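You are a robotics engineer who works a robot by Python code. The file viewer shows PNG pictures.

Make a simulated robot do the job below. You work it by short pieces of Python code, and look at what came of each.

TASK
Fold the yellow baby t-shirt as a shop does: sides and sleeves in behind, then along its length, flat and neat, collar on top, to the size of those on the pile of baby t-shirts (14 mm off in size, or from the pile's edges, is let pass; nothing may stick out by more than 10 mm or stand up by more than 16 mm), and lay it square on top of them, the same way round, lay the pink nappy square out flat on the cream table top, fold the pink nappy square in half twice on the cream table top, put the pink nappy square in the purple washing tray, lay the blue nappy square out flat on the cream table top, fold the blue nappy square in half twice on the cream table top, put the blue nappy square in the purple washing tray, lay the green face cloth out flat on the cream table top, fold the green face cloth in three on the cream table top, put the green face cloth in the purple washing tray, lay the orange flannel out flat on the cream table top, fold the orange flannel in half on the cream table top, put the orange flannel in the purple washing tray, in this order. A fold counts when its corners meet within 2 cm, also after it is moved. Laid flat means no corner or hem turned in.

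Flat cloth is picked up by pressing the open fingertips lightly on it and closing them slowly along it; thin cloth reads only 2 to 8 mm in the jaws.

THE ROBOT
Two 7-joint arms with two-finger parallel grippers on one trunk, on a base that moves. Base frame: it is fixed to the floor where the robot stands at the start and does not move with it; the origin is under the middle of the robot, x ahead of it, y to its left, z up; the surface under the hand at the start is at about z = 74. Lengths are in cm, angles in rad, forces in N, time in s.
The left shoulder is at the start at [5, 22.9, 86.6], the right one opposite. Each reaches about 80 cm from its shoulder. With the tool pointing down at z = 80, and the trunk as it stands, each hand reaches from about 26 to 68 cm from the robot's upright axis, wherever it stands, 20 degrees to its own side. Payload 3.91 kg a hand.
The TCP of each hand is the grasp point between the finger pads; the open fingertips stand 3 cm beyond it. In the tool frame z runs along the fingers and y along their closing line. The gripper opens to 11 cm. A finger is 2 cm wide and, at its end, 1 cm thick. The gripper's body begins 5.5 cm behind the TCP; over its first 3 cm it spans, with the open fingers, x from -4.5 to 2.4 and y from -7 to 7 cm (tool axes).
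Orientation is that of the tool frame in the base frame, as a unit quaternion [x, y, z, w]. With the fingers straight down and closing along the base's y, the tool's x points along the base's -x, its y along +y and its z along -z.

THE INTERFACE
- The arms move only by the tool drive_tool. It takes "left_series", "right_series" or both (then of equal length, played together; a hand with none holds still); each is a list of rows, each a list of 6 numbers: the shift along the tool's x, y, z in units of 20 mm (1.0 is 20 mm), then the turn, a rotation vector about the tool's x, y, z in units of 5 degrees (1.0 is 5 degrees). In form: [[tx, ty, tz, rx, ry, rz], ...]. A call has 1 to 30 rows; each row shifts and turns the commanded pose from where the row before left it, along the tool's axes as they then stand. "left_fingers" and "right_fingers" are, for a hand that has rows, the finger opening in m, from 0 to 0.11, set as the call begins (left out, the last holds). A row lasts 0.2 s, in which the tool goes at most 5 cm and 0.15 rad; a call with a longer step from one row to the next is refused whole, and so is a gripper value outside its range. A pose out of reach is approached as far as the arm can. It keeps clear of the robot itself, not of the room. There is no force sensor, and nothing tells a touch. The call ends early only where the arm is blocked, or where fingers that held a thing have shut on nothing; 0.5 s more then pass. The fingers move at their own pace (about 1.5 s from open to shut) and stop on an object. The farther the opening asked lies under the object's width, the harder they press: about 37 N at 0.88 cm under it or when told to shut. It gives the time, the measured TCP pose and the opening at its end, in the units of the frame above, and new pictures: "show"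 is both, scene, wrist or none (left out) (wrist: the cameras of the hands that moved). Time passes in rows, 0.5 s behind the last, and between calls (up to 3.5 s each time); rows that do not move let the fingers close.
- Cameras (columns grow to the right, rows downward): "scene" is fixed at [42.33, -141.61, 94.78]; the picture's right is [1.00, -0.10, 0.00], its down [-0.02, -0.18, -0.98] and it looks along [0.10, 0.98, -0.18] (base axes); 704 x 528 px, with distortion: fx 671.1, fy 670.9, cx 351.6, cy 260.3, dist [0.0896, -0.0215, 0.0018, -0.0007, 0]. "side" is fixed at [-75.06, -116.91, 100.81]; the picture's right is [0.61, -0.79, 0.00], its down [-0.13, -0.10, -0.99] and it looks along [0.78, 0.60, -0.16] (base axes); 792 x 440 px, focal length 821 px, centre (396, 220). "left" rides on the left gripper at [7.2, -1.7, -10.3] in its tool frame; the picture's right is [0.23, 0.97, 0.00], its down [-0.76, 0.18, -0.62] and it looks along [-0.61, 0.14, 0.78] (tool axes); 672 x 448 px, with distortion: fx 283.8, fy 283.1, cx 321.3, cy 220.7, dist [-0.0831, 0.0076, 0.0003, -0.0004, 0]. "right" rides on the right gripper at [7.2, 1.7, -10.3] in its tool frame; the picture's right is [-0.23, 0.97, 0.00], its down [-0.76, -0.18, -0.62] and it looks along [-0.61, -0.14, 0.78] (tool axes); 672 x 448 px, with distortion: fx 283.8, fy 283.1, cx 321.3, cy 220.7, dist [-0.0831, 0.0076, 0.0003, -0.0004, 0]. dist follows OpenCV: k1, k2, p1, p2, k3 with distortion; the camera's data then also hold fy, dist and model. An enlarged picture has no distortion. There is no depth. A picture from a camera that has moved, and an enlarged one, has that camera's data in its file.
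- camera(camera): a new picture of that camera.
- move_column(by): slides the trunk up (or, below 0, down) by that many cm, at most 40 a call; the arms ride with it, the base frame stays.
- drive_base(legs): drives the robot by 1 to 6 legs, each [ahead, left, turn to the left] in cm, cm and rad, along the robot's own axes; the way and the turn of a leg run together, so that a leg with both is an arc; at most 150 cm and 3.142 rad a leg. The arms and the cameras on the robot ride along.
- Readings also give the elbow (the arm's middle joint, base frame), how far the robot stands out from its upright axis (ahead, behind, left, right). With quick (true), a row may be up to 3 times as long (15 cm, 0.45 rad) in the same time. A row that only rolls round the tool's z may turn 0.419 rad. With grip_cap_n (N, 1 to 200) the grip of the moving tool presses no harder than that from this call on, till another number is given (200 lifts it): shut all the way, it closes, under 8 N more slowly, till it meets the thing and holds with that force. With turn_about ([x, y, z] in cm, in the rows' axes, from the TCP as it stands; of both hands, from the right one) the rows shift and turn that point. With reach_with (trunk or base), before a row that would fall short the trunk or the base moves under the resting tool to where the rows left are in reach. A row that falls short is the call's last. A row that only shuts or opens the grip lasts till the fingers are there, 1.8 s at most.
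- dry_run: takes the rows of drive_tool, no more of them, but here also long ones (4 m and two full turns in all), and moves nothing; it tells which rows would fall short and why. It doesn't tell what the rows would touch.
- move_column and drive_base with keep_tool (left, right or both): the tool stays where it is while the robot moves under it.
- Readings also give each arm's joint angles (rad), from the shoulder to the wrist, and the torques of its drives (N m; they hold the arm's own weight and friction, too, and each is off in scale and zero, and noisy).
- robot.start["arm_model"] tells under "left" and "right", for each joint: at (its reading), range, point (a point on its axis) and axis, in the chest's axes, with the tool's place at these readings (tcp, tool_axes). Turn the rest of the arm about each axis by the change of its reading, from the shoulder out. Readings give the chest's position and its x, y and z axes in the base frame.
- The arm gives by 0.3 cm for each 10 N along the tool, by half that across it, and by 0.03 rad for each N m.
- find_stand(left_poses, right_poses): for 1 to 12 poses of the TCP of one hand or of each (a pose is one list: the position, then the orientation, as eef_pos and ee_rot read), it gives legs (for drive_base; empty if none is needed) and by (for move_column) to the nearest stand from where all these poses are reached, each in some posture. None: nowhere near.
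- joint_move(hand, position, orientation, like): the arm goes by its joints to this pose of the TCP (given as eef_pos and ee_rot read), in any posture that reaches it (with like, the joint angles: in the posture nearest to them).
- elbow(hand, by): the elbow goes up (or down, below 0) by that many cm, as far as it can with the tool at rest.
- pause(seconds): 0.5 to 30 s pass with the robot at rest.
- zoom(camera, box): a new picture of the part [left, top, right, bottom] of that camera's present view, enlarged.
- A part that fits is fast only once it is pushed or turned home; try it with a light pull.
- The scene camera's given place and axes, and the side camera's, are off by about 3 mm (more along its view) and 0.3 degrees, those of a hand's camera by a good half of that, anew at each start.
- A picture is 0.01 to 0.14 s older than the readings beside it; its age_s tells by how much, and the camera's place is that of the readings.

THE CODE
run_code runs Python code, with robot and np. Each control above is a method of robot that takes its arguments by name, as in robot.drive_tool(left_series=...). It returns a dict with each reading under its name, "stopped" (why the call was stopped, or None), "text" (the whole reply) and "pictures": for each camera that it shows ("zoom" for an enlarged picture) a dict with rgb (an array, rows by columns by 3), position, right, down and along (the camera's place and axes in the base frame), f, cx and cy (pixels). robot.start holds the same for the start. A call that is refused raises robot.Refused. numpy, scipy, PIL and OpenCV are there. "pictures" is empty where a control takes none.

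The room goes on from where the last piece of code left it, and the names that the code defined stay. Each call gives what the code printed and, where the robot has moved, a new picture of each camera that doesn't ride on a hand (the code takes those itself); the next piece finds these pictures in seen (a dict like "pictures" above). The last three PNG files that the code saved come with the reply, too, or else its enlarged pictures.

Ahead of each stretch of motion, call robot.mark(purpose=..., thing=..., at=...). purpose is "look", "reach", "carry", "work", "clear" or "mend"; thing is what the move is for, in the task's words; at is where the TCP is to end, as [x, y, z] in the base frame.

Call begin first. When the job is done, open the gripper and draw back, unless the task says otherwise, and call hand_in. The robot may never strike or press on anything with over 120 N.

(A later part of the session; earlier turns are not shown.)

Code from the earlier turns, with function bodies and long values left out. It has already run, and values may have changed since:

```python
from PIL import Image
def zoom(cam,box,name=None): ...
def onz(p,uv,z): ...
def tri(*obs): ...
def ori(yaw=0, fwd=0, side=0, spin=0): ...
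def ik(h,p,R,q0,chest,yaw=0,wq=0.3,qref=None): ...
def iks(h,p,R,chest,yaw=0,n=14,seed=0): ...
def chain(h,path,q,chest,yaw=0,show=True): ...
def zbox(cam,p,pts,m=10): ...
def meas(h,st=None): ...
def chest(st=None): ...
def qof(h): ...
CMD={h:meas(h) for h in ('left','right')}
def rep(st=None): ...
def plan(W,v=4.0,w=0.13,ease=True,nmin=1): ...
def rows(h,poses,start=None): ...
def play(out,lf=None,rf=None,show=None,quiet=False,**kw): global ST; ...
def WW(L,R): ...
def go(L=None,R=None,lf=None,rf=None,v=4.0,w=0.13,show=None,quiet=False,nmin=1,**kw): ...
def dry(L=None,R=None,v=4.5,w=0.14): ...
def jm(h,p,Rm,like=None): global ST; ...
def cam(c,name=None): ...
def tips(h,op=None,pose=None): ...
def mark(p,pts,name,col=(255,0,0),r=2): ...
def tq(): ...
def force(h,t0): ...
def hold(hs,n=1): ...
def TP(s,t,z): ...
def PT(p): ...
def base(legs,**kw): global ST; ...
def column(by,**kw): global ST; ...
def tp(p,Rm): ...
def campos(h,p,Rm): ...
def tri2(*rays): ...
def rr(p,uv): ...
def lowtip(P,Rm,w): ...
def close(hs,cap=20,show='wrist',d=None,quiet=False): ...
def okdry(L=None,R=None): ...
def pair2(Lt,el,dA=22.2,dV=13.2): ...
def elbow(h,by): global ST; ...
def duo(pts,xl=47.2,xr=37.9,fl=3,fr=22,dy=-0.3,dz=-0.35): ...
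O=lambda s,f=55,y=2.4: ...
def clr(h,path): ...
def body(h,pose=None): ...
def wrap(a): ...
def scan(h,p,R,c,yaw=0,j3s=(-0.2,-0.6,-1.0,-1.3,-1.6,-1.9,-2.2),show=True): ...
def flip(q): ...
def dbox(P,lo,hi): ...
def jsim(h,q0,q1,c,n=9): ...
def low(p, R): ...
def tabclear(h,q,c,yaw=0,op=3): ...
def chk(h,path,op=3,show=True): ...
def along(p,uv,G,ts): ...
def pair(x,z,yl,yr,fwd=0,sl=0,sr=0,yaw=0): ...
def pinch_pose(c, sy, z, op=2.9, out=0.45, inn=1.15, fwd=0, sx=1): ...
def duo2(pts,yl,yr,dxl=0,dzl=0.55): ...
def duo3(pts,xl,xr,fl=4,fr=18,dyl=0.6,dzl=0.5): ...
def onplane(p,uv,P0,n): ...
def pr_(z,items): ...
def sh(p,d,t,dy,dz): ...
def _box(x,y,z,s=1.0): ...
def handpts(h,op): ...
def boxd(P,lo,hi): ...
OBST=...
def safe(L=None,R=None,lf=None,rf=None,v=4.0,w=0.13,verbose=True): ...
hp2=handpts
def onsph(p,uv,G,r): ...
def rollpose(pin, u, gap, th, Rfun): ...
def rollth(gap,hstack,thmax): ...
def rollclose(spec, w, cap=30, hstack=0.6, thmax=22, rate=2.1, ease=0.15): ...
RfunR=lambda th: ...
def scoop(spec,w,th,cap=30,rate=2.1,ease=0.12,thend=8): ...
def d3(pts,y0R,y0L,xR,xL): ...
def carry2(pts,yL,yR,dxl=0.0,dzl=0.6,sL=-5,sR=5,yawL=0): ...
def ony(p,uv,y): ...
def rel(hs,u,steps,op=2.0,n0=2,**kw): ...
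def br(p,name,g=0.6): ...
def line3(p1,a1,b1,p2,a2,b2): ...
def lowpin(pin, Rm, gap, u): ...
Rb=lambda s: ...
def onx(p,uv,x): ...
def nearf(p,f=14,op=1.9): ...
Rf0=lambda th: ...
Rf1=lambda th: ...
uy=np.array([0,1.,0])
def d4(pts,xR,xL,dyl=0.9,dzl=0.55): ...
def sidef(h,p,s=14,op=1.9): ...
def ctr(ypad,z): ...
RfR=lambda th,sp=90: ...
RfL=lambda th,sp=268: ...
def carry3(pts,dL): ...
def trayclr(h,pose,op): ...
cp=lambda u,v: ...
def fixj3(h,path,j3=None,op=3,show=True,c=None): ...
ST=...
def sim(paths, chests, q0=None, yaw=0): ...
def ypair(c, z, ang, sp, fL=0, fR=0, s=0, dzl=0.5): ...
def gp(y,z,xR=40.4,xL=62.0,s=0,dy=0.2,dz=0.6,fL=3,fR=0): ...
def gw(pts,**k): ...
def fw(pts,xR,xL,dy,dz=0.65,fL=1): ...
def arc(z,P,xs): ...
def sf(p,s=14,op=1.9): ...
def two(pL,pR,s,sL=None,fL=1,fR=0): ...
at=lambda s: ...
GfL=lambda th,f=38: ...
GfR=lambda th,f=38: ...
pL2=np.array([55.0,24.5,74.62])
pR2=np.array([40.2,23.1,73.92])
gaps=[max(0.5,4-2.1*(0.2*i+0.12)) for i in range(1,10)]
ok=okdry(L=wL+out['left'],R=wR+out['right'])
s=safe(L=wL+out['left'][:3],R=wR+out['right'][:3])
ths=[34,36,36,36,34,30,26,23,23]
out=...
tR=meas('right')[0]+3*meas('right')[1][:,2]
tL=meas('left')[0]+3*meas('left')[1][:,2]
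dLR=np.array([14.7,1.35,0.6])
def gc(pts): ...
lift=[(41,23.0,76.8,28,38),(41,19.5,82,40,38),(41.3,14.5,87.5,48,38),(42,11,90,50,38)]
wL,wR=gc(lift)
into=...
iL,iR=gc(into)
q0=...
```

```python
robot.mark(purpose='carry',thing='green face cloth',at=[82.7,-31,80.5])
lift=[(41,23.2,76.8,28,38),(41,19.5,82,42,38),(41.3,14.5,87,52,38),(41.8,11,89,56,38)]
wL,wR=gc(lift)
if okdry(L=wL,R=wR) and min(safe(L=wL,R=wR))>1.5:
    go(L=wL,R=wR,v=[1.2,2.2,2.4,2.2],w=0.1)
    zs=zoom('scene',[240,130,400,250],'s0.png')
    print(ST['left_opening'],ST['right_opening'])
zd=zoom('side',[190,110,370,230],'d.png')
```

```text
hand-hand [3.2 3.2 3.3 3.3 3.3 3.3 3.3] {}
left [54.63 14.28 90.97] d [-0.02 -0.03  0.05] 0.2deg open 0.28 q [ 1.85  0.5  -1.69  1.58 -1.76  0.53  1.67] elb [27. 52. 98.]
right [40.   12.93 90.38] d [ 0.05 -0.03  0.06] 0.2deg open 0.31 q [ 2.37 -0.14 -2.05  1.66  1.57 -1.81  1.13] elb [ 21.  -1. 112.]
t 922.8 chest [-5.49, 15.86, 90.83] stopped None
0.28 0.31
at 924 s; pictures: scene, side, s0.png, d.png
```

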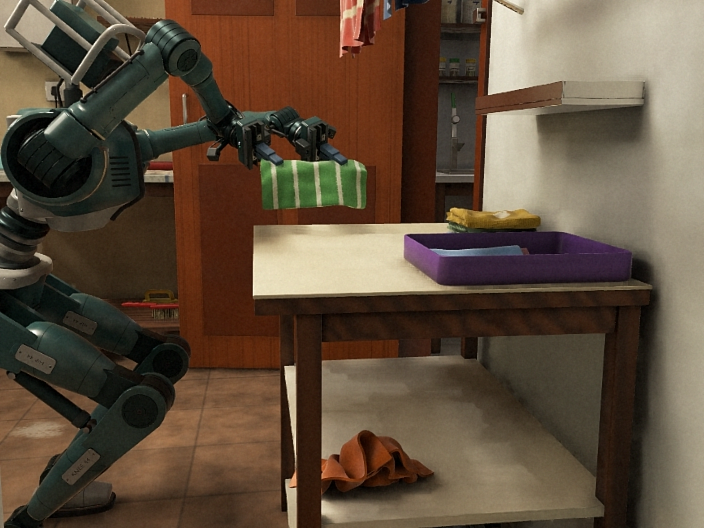

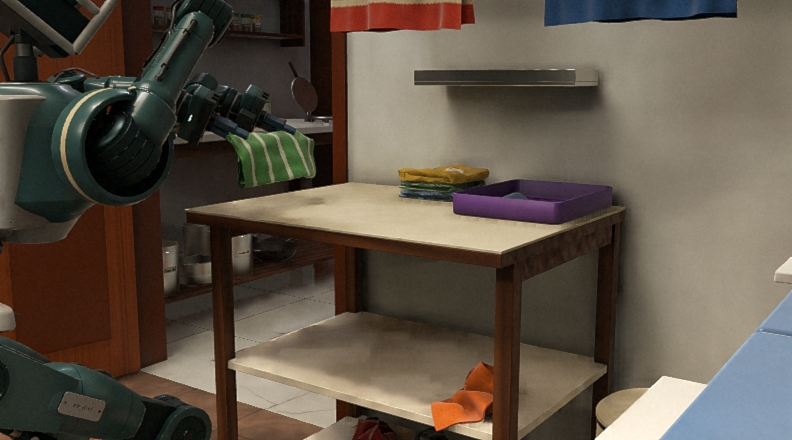

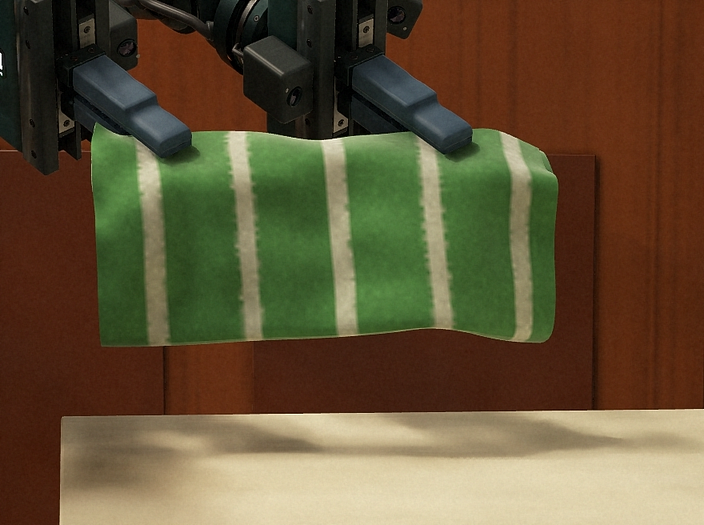

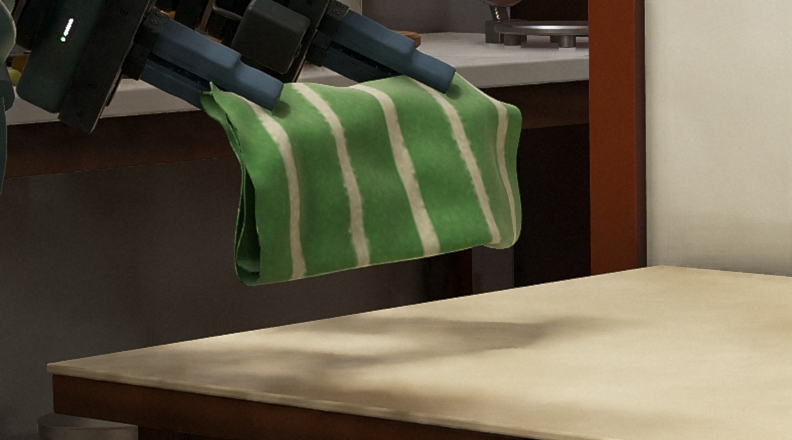

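```python
print('near bottom',tri((zs,(102,346)),(zd,(258,284))),'far bottom',tri((zs,(545,341)),(zd,(512,247))),'far side',tri((zs,(557,185)),(zd,(521,110))))
print('tipR',tri((zs,(190,148)),(zd,(281,100))),tips('right').mean(0).round(2))
z5=zoom('scene',[465,70,655,130],'a.png'); z6=zoom('side',[400,55,610,100],'b.png')
z7=zoom('scene',[395,215,645,295],'c.png')
```

```text
near bottom (array([37.4 ,  8.22, 79.87]), [0.25, 0.25]) far bottom (array([60.26, 10.5 , 79.7 ]), [0.27, 0.27]) far side (array([60.81, 10.08, 87.96]), [0.44, 0.44])
tipR (array([42.  , 10.97, 89.68]), [0.24, 0.24]) [41.84 10.97 89.05]
at 924 s; pictures: a.png, b.png, c.png
```

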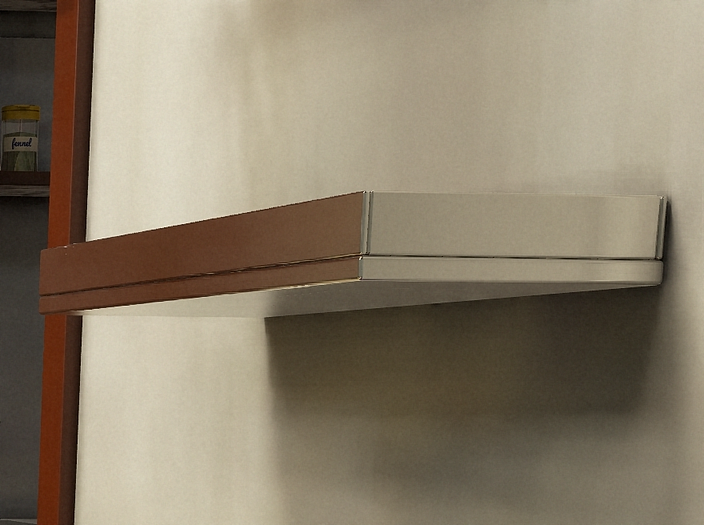

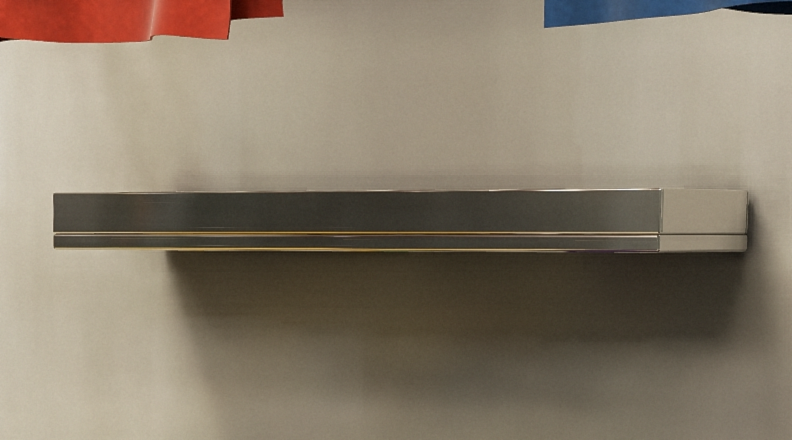

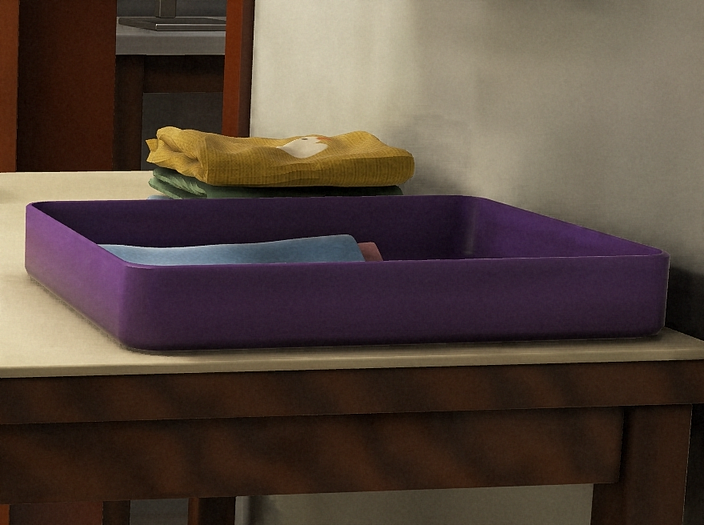

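```python
print('shelf R',tri((z5,(361,281)),(z6,(659,252))),'shelf L',tri((z5,(39,313)),(z6,(53,248))))
for uv,y in [((26,207),-27),((122,266),-46.5),((669,255),-45),((478,197),-25)]: print(uv,ony(z7,uv,y),onz(z7,uv,78.8).round(1))
for s_,f_,z_ in [(56,38,88.4),(56,41,88.4),(60,41,88.4),(64,41,88.4),(60,44,88.4),(60,41,87.8)]:
    w_=gc([(69.8,-41.5,z_,s_,f_)])[0][0]; P=hp2('left',0.4)@w_[1].T+w_[0]
    m=P[:,0]>81.5; n=P[:,2]>99
    print(s_,f_,z_,'top beyond 81.5: %.1f'%P[m,2].max(),'farthest above 99: %.1f'%P[n,0].max())
```

```text
shelf R (array([ 83.46, -42.1 , 100.05]), [0.36, 0.36]) shelf L (array([ 81.71,  -2.39, 100.23]), [0.38, 0.38])
(26, 207) [ 62.85 -27.    78.31] [ 62.2 -30.4  78.8]
(122, 266) [ 64.37 -46.5   78.  ] [ 63.3 -51.   78.8]
(669, 255) [ 94.43 -45.    77.83] [ 91.4 -50.5  78.8]
(478, 197) [ 92.23 -25.    78.26] [ 90.6 -28.8  78.8]
56 38 88.4 top beyond 81.5: 99.3 farthest above 99: 82.2
56 41 88.4 top beyond 81.5: 98.8 farthest above 99: 81.3
60 41 88.4 top beyond 81.5: 97.8 farthest above 99: 79.6
64 41 88.4 top beyond 81.5: 96.8 farthest above 99: 79.6
60 44 88.4 top beyond 81.5: 97.4 farthest above 99: 79.0
60 41 87.8 top beyond 81.5: 97.2 farthest above 99: 79.0
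at 924 s; pictures: none, as the robot has not moved
```

```python
bx,by,bh=ST['robot x, y, heading']
base([[9.2-bx,-33.5-by,-bh]])
into=[(63,-39.5,89.2,58,40),(70.2,-39.8,88.9,60,41)]
wL,wR=gc(into); clr('left',wL); clr('right',wR); s=safe(L=wL,R=wR); print(s)
if okdry(L=wL,R=wR) and s[0]>1.5 and s[1]>1.0:
    go(L=wL,R=wR,v=[1.8,1.6],w=0.1)
zs=zoom('scene',[390,100,650,295],'s.png'); zd=zoom('side',[400,60,640,235],'d.png'); pl=cam('left'); pr=cam('right'); Image.fromarray(np.vstack([pl['rgb'],pr['rgb']])).save('w.png')
```

```text
[8.88, -33.33, -0.002] [62.0, 30.0, 42.0, 30.0]
left [ 68.89 -34.84  90.96] d [0. 0. 0.] 0.0deg open 0.28 q [ 1.85  0.5  -1.69  1.58 -1.76  0.53  1.67] elb [41.  3. 98.]
right [ 54.23 -36.19  90.38] d [0. 0. 0.] 0.0deg open 0.31 q [ 2.37 -0.14 -2.05  1.66  1.57 -1.81  1.13] elb [ 36. -50. 112.]
t 929.3 chest [8.8, -33.26, 90.8] stopped None
[ 1.73  0.34 -1.58  1.23 -1.63  0.52  1.39] elb [43. -2. 96.] wrist [ 63.6 -23.9  98.7] cam [ 74.7 -24.7  96.2]
[ 1.62  0.1  -1.36  0.7  -1.39  0.6   0.87] elb [45. -9. 93.] wrist [ 70.5 -24.1  97.8] cam [ 81.6 -24.8  95.4]
[ 2.28 -0.13 -2.15  1.5   1.42 -1.73  0.97] elb [ 38. -51. 110.] wrist [ 48.9 -25.2  98.1] cam [ 48.9 -33.9  90.7]
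[ 2.08 -0.13 -2.1   1.21  1.18 -1.72  0.76] elb [ 41. -50. 105.] wrist [ 55.8 -25.4  97.2] cam [ 56.  -34.3  90.1]
hand-hand [3.3 3.1 3.  2.9 2.9] {'washing1': np.float64(5.9), 'shelf': np.float64(0.9)}
(np.float64(2.8997680058334185), np.float64(0.909312969824866))
at 931 s; pictures: scene, side, s.png, d.png, w.png
```

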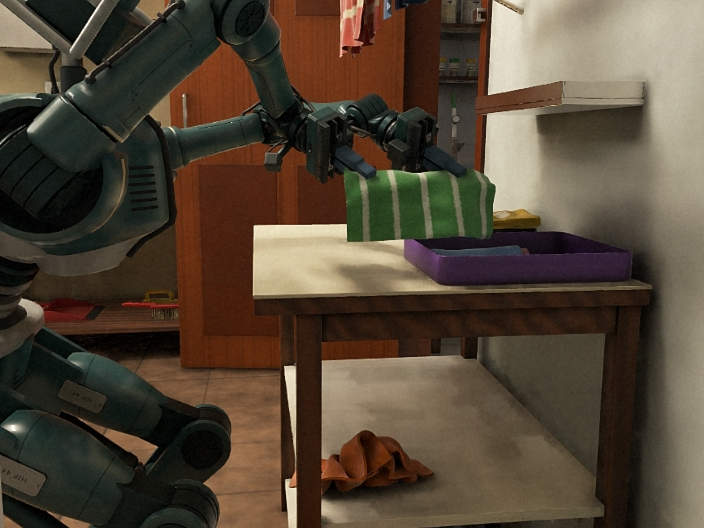

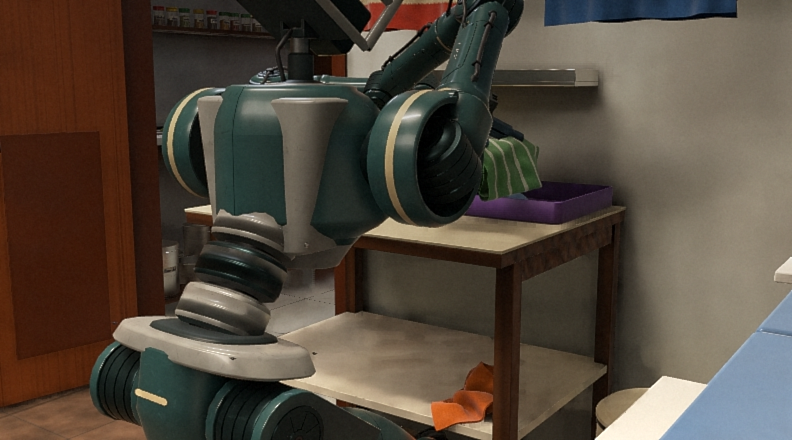

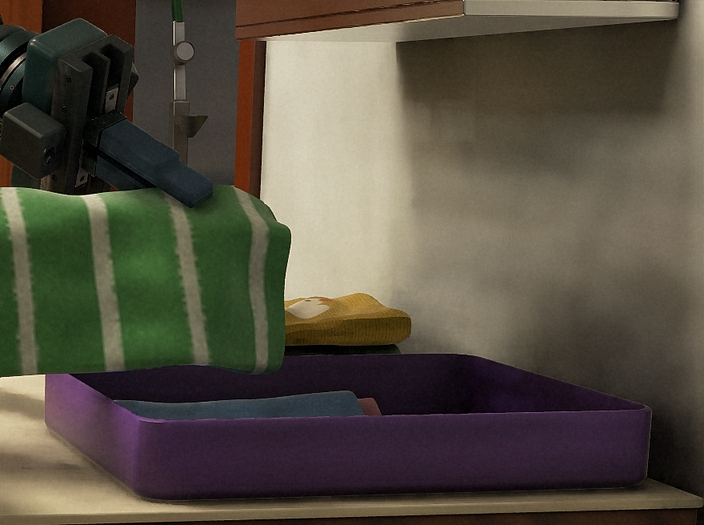

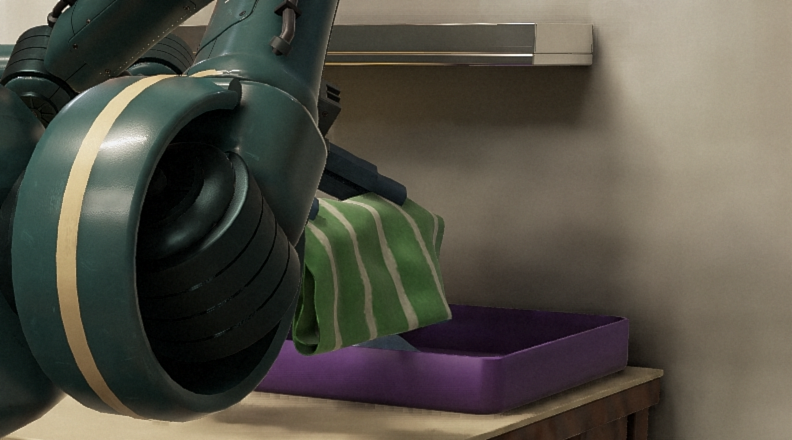

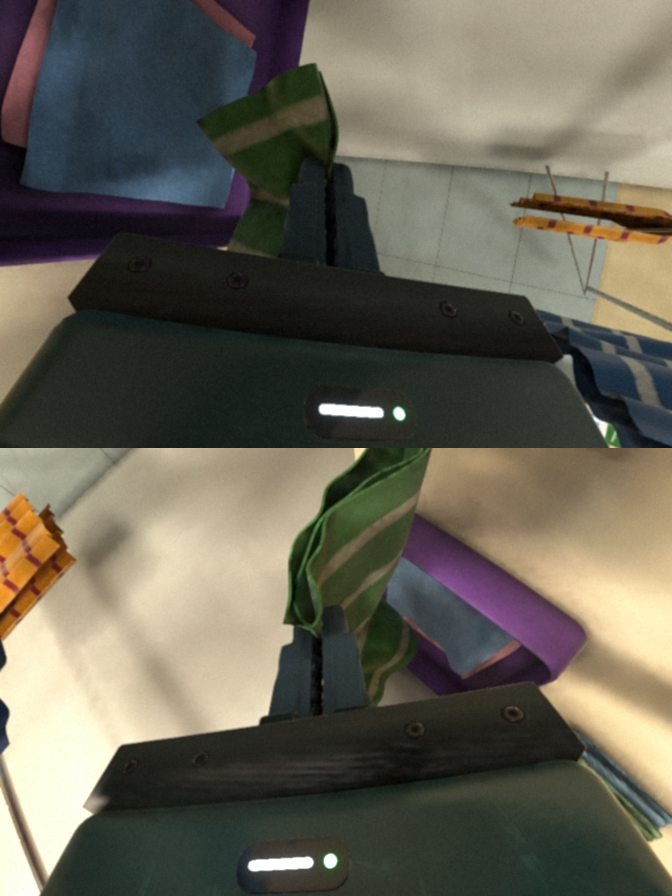

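```python
OBST['shelf']=((82.5,-42.3,100.0),(100,-2.3,104.5))
into=[(62.5,-40,89.2,58,40),(69.6,-42.3,88.8,60,42),(70.3,-42.4,87.2,57,41),(70.3,-40.5,85.2,51,40)]
wL,wR=gc(into); s=safe(L=wL,R=wR); print(s)
if okdry(L=wL,R=wR) and s[0]>1.5 and s[1]>1.3:
    go(L=wL,R=wR,v=[1.8,1.6,1.0,1.0],w=0.1)
zs=zoom('scene',[390,100,650,295],'s.png'); zd=zoom('side',[460,100,640,235],'d.png'); pl=cam('left'); pr=cam('right'); Image.fromarray(np.vstack([pl['rgb'],pr['rgb']])).save('w.png')
```

```text
hand-hand [3.3 3.1 2.9 2.8 3.  3. ] {'washing1': np.float64(5.9), 'shelf': np.float64(2.2)}
(np.float64(2.758216138021696), np.float64(2.2102471474331895))
left [ 83.05 -37.38  87.2 ] d [-0.02 -0.02 -0.05] 0.3deg open 0.28 q [ 1.64  0.03 -1.46  0.61 -1.37  0.64  0.81] elb [ 45. -11.  93.]
right [ 68.42 -38.8   86.58] d [ 0.05 -0.09 -0.07] 0.1deg open 0.31 q [ 2.09 -0.1  -2.17  1.27  1.29 -1.59  0.91] elb [ 41. -52. 105.]
t 933.9 chest [8.81, -33.29, 90.84] stopped None
at 934 s; pictures: scene, side, s.png, d.png, w.png
```

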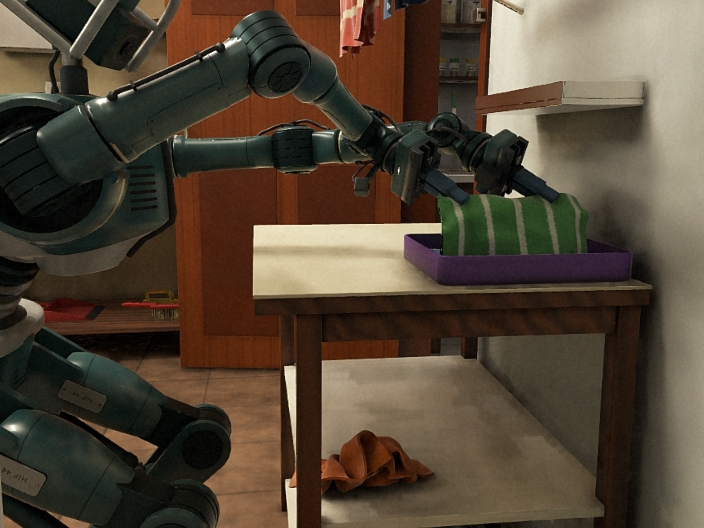

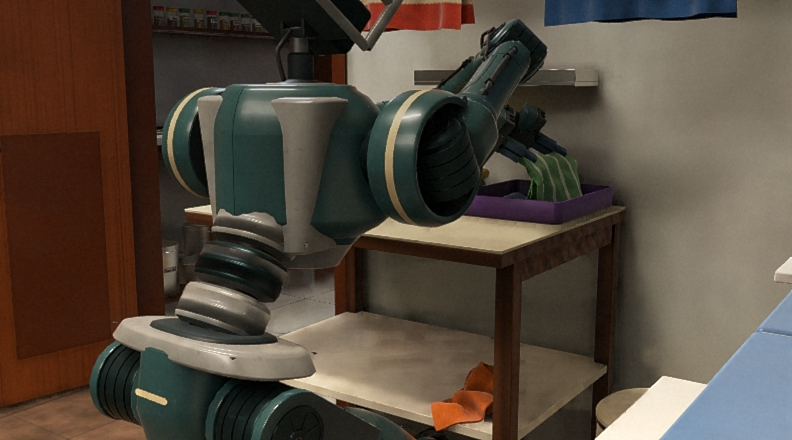

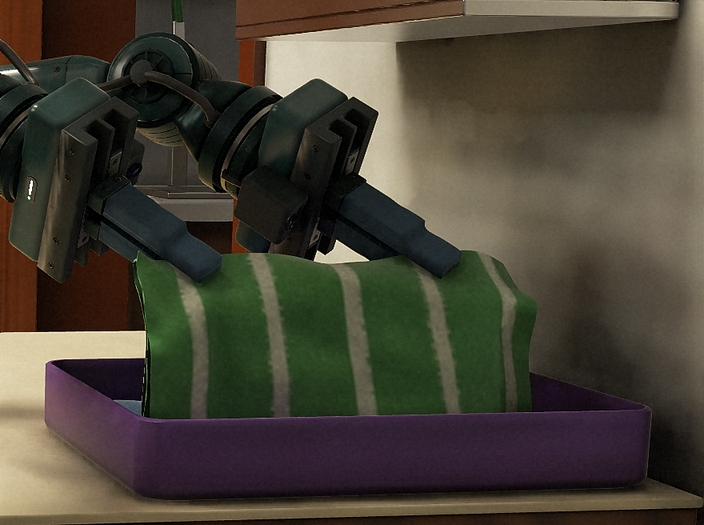

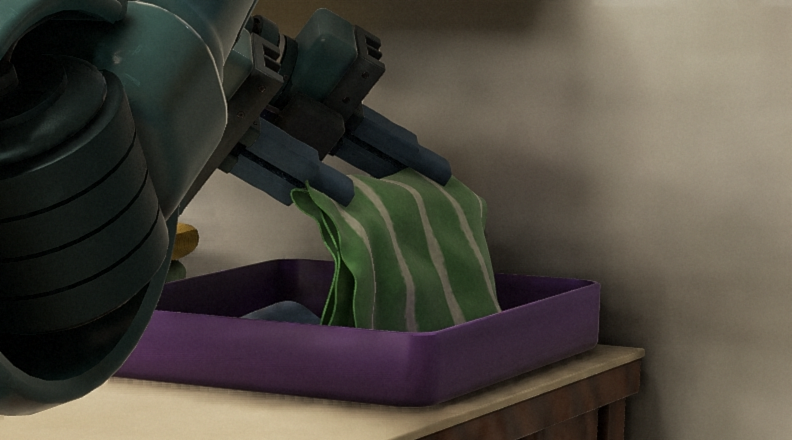

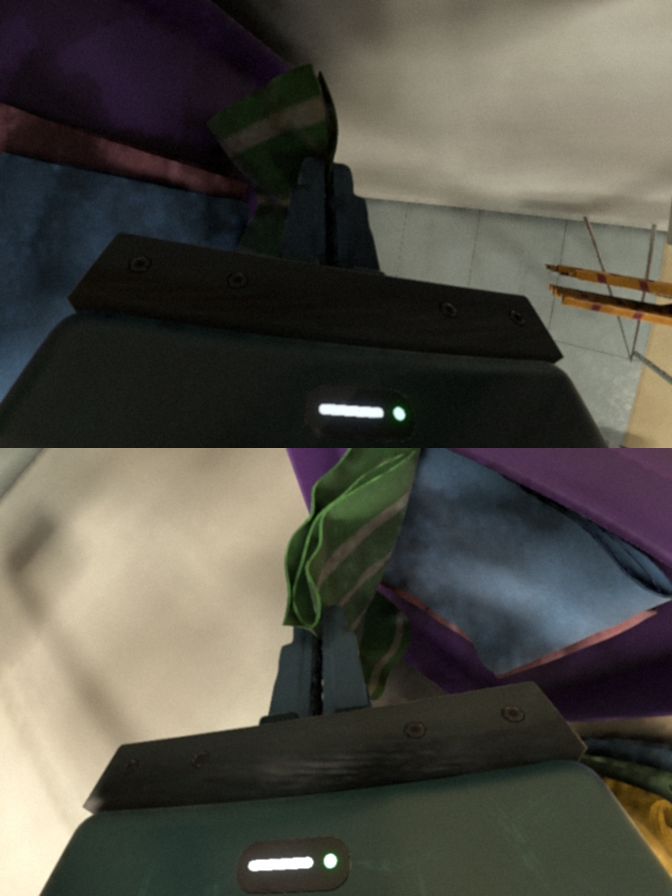

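```python
lay=[(70.4,-38,83.6,46,39),(70.5,-35.3,80.9,37,38),(70.5,-33.7,78.1,28,37)]
wL,wR=gc(lay)
for h,W in (('left',wL),('right',wR)): print(h,[trayclr(h,w_,0.4) for w_ in W])
steps=[(0,.3),(.2,.55),(.8,.95),(1.6,1.6),(2.4,2.8),(3,4.4),(3.2,6),(3.3,7)]
for h,W in (('left',wL),('right',wR)): print(h,[trayclr(h,(W[-1][0]+[0,a,b],W[-1][1]),3.2)[2] for a,b in steps])
s=safe(L=wL,R=wR)
if okdry(L=wL,R=wR) and s[0]>1.5 and s[1]>1.3:
    go(L=wL,R=wR,v=[1.2,1.2,0.9],w=0.08)
zs=zoom('scene',[390,150,650,295],'s.png'); zd=zoom('side',[460,130,640,235],'d.png'); pl=cam('left'); pr=cam('right'); br({'rgb':np.vstack([pl['rgb'],pr['rgb']])},'w.png',0.6)
```

```text
left [[11.9, 10.8, 4.6, 7.6, 82.7], [11.6, 12.1, 2.7, 6.1, 80.3], [10.6, 13.3, 1.5, 5.5, 77.6]]
right [[3.4, 9.4, 5.0, 20.8, 82.1], [2.2, 10.7, 2.3, 20.3, 79.7], [0.8, 12.0, 0.8, 20.2, 77.0]]
left [1.8, 2.1, 2.7, 2.5, 2.4, 3.1, 4.5, 5.4]
right [1.1, 1.4, 1.8, 2.6, 3.3, 3.5, 4.5, 5.3]
hand-hand [3.1 3.2 3.3 3.3 3.3] {'shelf': np.float64(3.0), 'pile': np.float64(5.2)}
left [ 83.34 -31.16  80.8 ] d [-0.05  0.07 -0.02] 0.2deg open 0.28 q [ 1.64  0.05 -1.6   0.56 -1.47  0.82  0.66] elb [ 45. -11.  93.]
right [ 68.79 -32.54  80.19] d [ 0.1   0.04 -0.03] 0.3deg open 0.31 q [ 1.94 -0.13 -2.05  1.15  1.35 -1.43  1.11] elb [ 43. -50. 101.]
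t 936.7 chest [8.81, -33.28, 90.79] stopped None
at 937 s; pictures: scene, side, s.png, d.png, w.png
```

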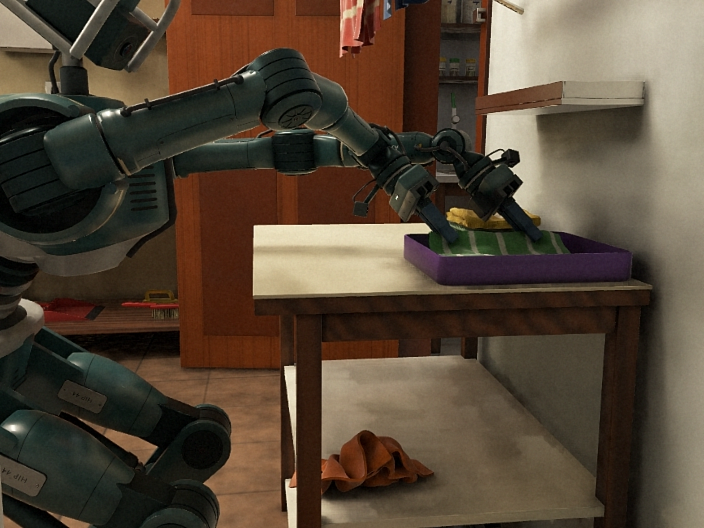

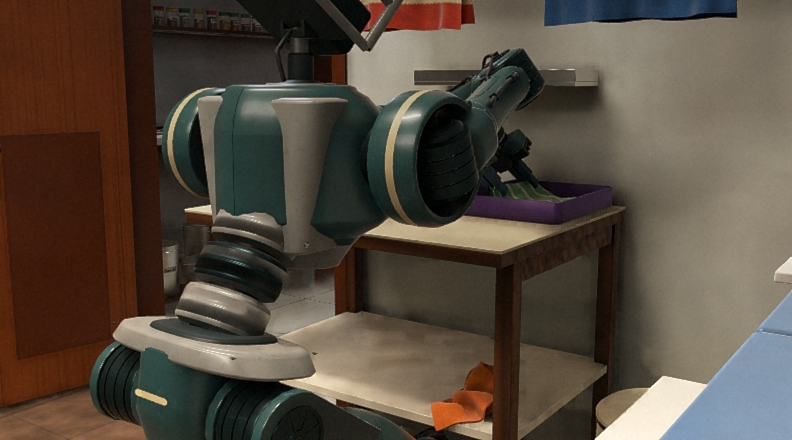

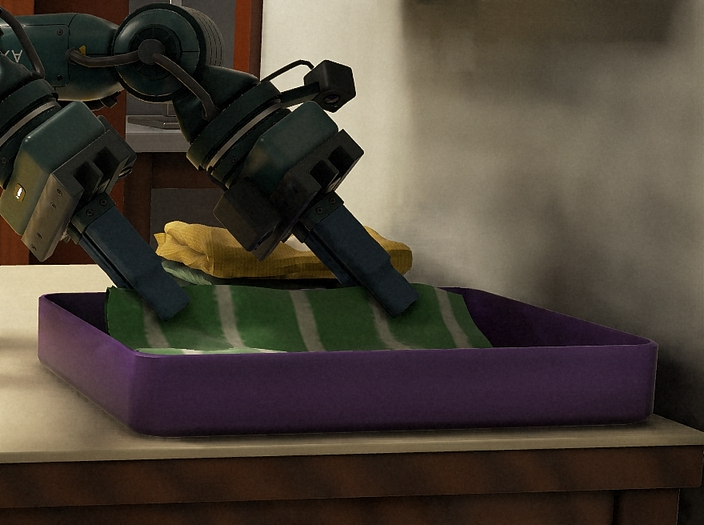

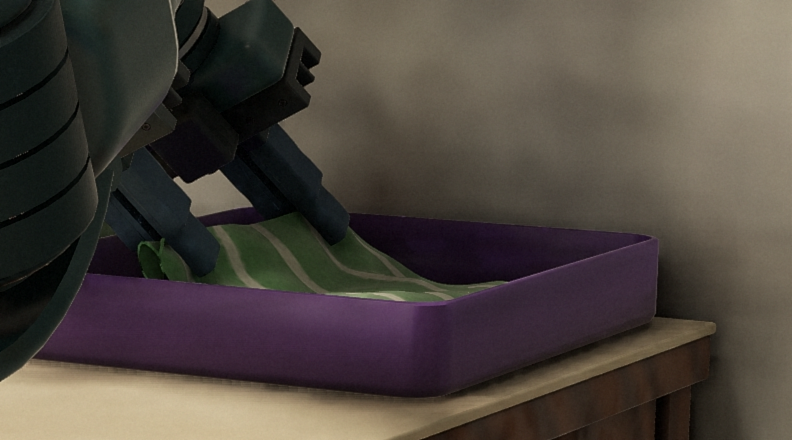

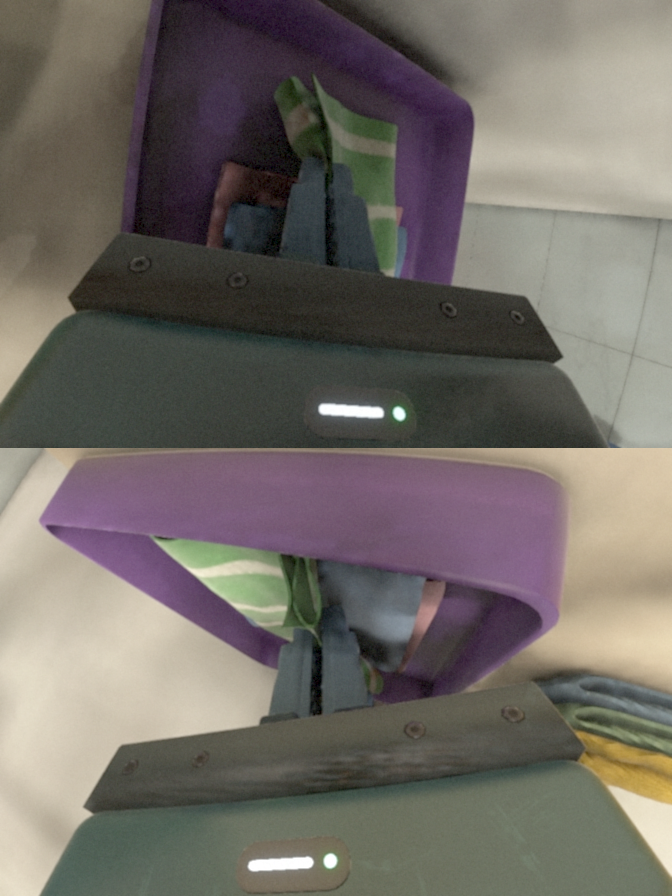

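```python
robot.mark(purpose='clear',thing='green face cloth',at=list(CMD['left'][0]+[0,3.6,7]))
steps=[(0,.3),(.25,.5),(.9,.75),(1.8,1.1),(2.7,1.8),(3.3,3.2),(3.6,5),(3.6,6)]
for h in ('left','right'): print(h,[trayclr(h,(CMD[h][0]+[0,a,b],CMD[h][1]),3.2)[2] for a,b in steps])
wL=[(CMD['left'][0]+[-max(0,b-2)*0.6,a,b],CMD['left'][1]) for a,b in steps]; wR=[(CMD['right'][0]+[-max(0,b-2)*0.6,a,b],CMD['right'][1]) for a,b in steps]
s=safe(L=wL,R=wR,lf=3.2,rf=3.2)
if s[1]>1.3 and okdry(L=wL,R=wR):
    play({'left':wL,'right':wR},lf=3.2,rf=3.2,grip_cap_n=200)
zs=zoom('scene',[390,150,650,295],'s.png'); zd=zoom('side',[460,130,640,235],'d.png'); pl=cam('left'); pr=cam('right'); br({'rgb':np.vstack([pl['rgb'],pr['rgb']])},'w.png',0.6)
```

```text
left [1.8, 2.0, 2.6, 2.1, 1.7, 1.9, 3.4, 4.4]
right [1.1, 1.3, 1.6, 2.2, 2.6, 2.7, 3.5, 4.3]
hand-hand [3.3 3.3 3.3 3.3] {'washing1': np.float64(5.3), 'shelf': np.float64(1.0), 'pile': np.float64(3.6)}
at 937 s; pictures: s.png, d.png, w.png
```

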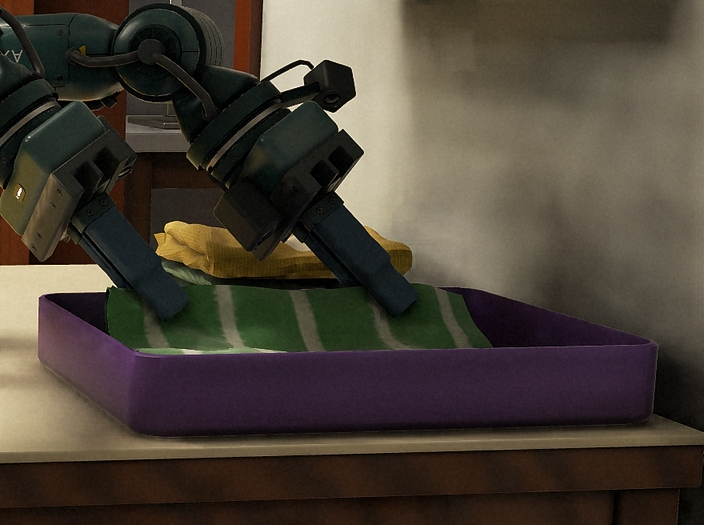

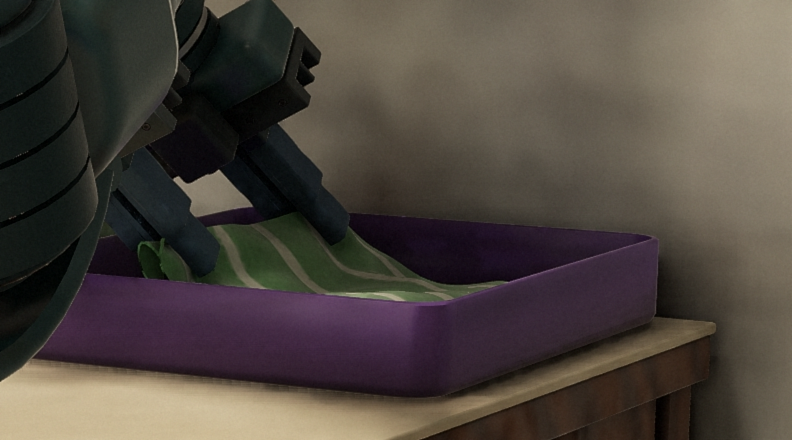

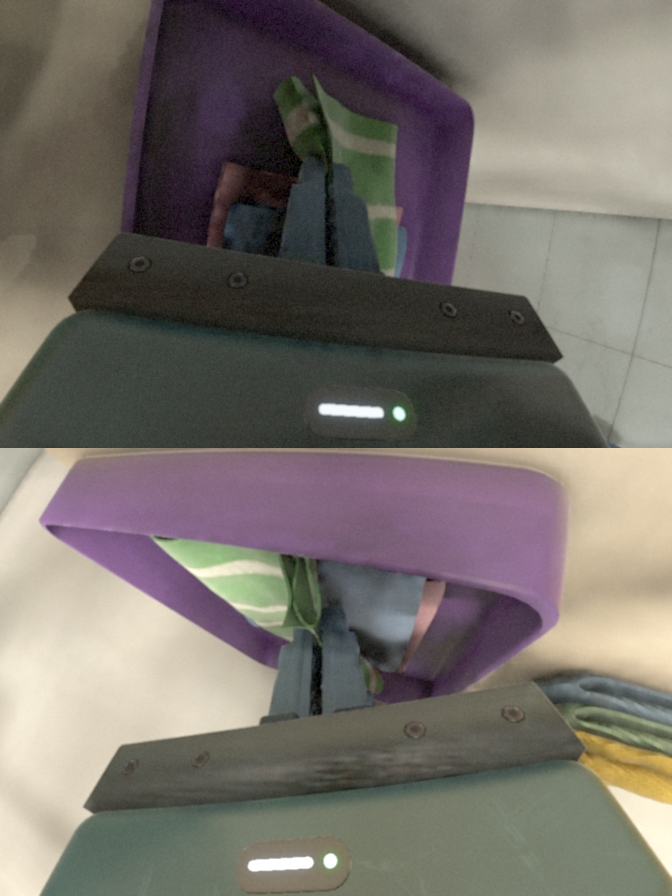

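```python
st3=[(0,0,.3),(0,.25,.5),(0,.9,.75),(0,1.8,1.1),(-0.2,2.7,1.8),(-1.0,3.3,3.0),(-2.2,3.6,4.1),(-3.0,3.6,4.7)]
wL=[(CMD['left'][0]+d,CMD['left'][1]) for d in st3]; wR=[(CMD['right'][0]+d,CMD['right'][1]) for d in st3]
print([trayclr('right',w_,3.2) for w_ in wR])
s=safe(L=wL,R=wR,lf=3.2,rf=3.2)
if s[1]>1.3 and okdry(L=wL,R=wR):
    play({'left':wL,'right':wR},lf=3.2,rf=3.2,grip_cap_n=200)
zs=zoom('scene',[390,150,650,295],'s.png'); zd=zoom('side',[460,130,640,235],'d.png'); pl=cam('left'); pr=cam('right'); br({'rgb':np.vstack([pl['rgb'],pr['rgb']])},'w.png',0.6)
```

```text
[[1.1, 10.7, 1.1, 20.2, 76.6], [1.3, 11.0, 1.3, 20.2, 76.8], [1.6, 11.7, 1.6, 20.2, 77.1], [2.2, 12.6, 2.2, 20.2, 77.4], [3.2, 13.6, 2.6, 20.4, 78.1], [3.4, 14.4, 2.6, 21.3, 79.3], [3.2, 14.9, 2.9, 22.6, 80.4], [3.0, 15.1, 3.3, 23.5, 81.0]]
hand-hand [3.3 3.3] {'shelf': np.float64(2.3), 'pile': np.float64(3.6)}
left [ 80.41 -27.6   85.5 ] d [ 0.02  0.03 -0.02] 0.1deg open 3.19 q [ 1.74  0.26 -1.63  0.9  -1.51  0.88  0.83] elb [44. -4. 96.]
right [ 65.65 -28.86  84.82] d [-0.04  0.12 -0.1 ] 0.2deg open 3.19 q [ 2.03 -0.2  -1.98  1.13  1.42 -1.53  1.11] elb [ 41. -48. 103.]
t 939.3 chest [8.81, -33.28, 90.76] stopped None
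at 939 s; pictures: scene, side, s.png, d.png, w.png
```

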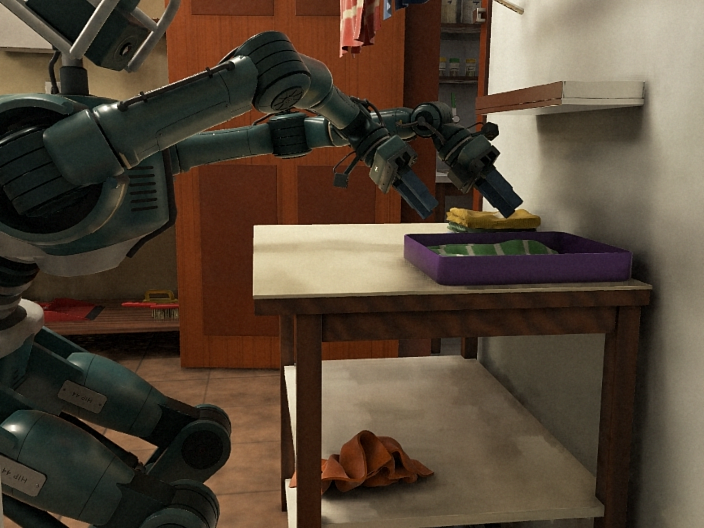

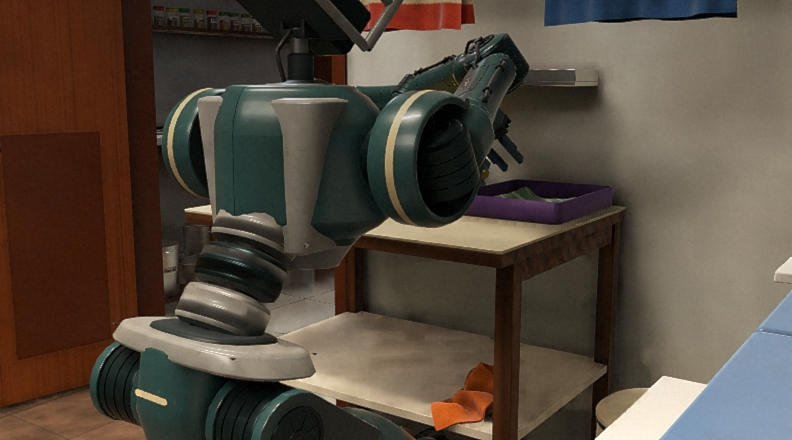

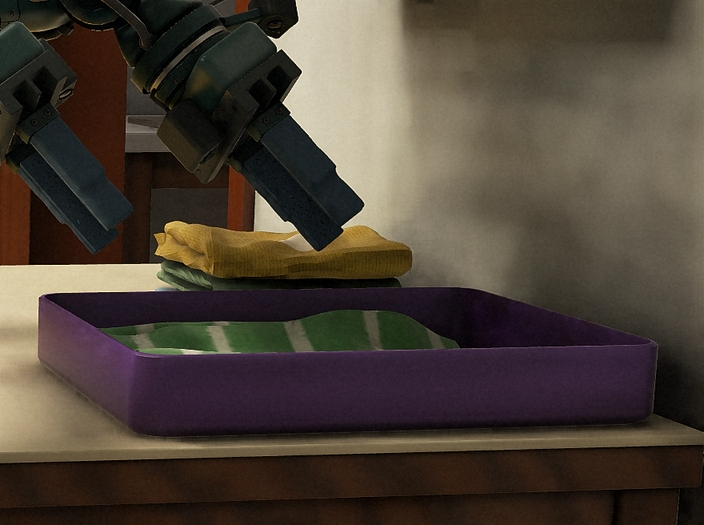

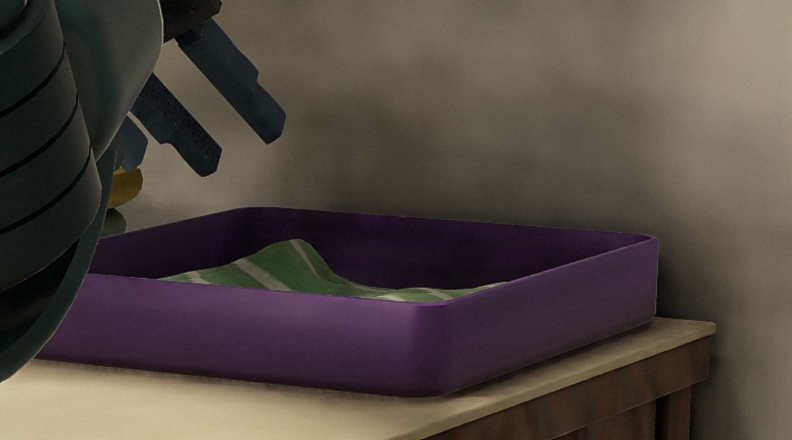

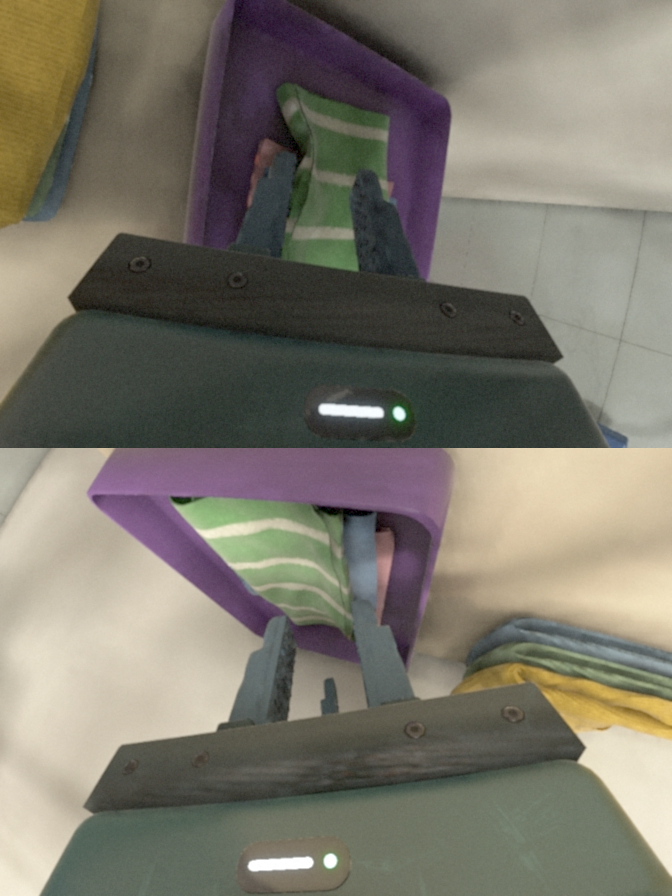

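```python
zl=zoom('left',[255,70,405,170]); br(zl,'l.png',0.55)
zr=zoom('right',[290,35,410,115]); br(zr,'r.png',0.7)
zr2=zoom('right',[270,130,390,210]); br(zr2,'r2.png',0.7)
```

```text
at 939 s; pictures: l.png, r.png, r2.png
```

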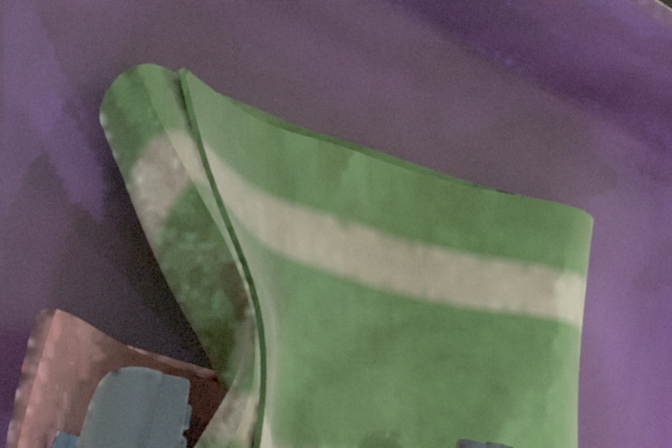

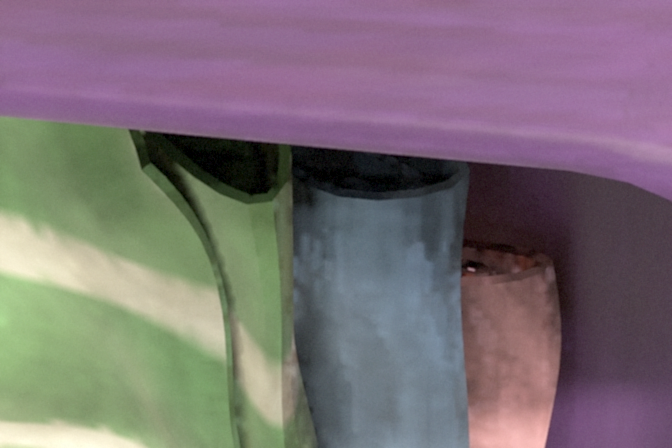

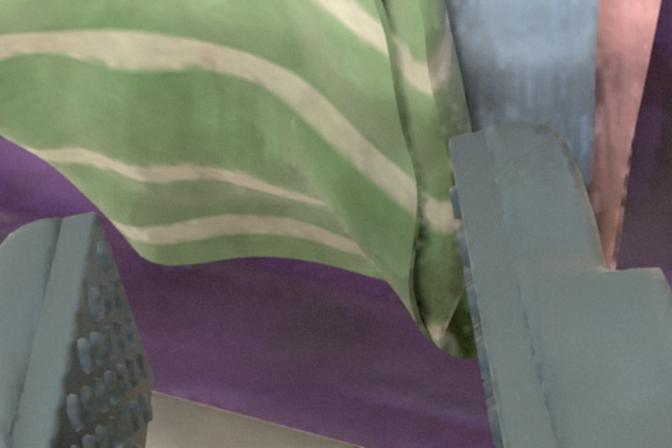

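```python
zo1=zoom('scene',[280,415,445,505]); br(zo1,'a.png',0.7)
zo2=zoom('side',[410,355,530,438]); br(zo2,'b.png',0.7)
zo3=zoom('scene',[278,455,338,500]); br(zo3,'c.png',0.7)
```

```text
at 939 s; pictures: a.png, b.png, c.png
```

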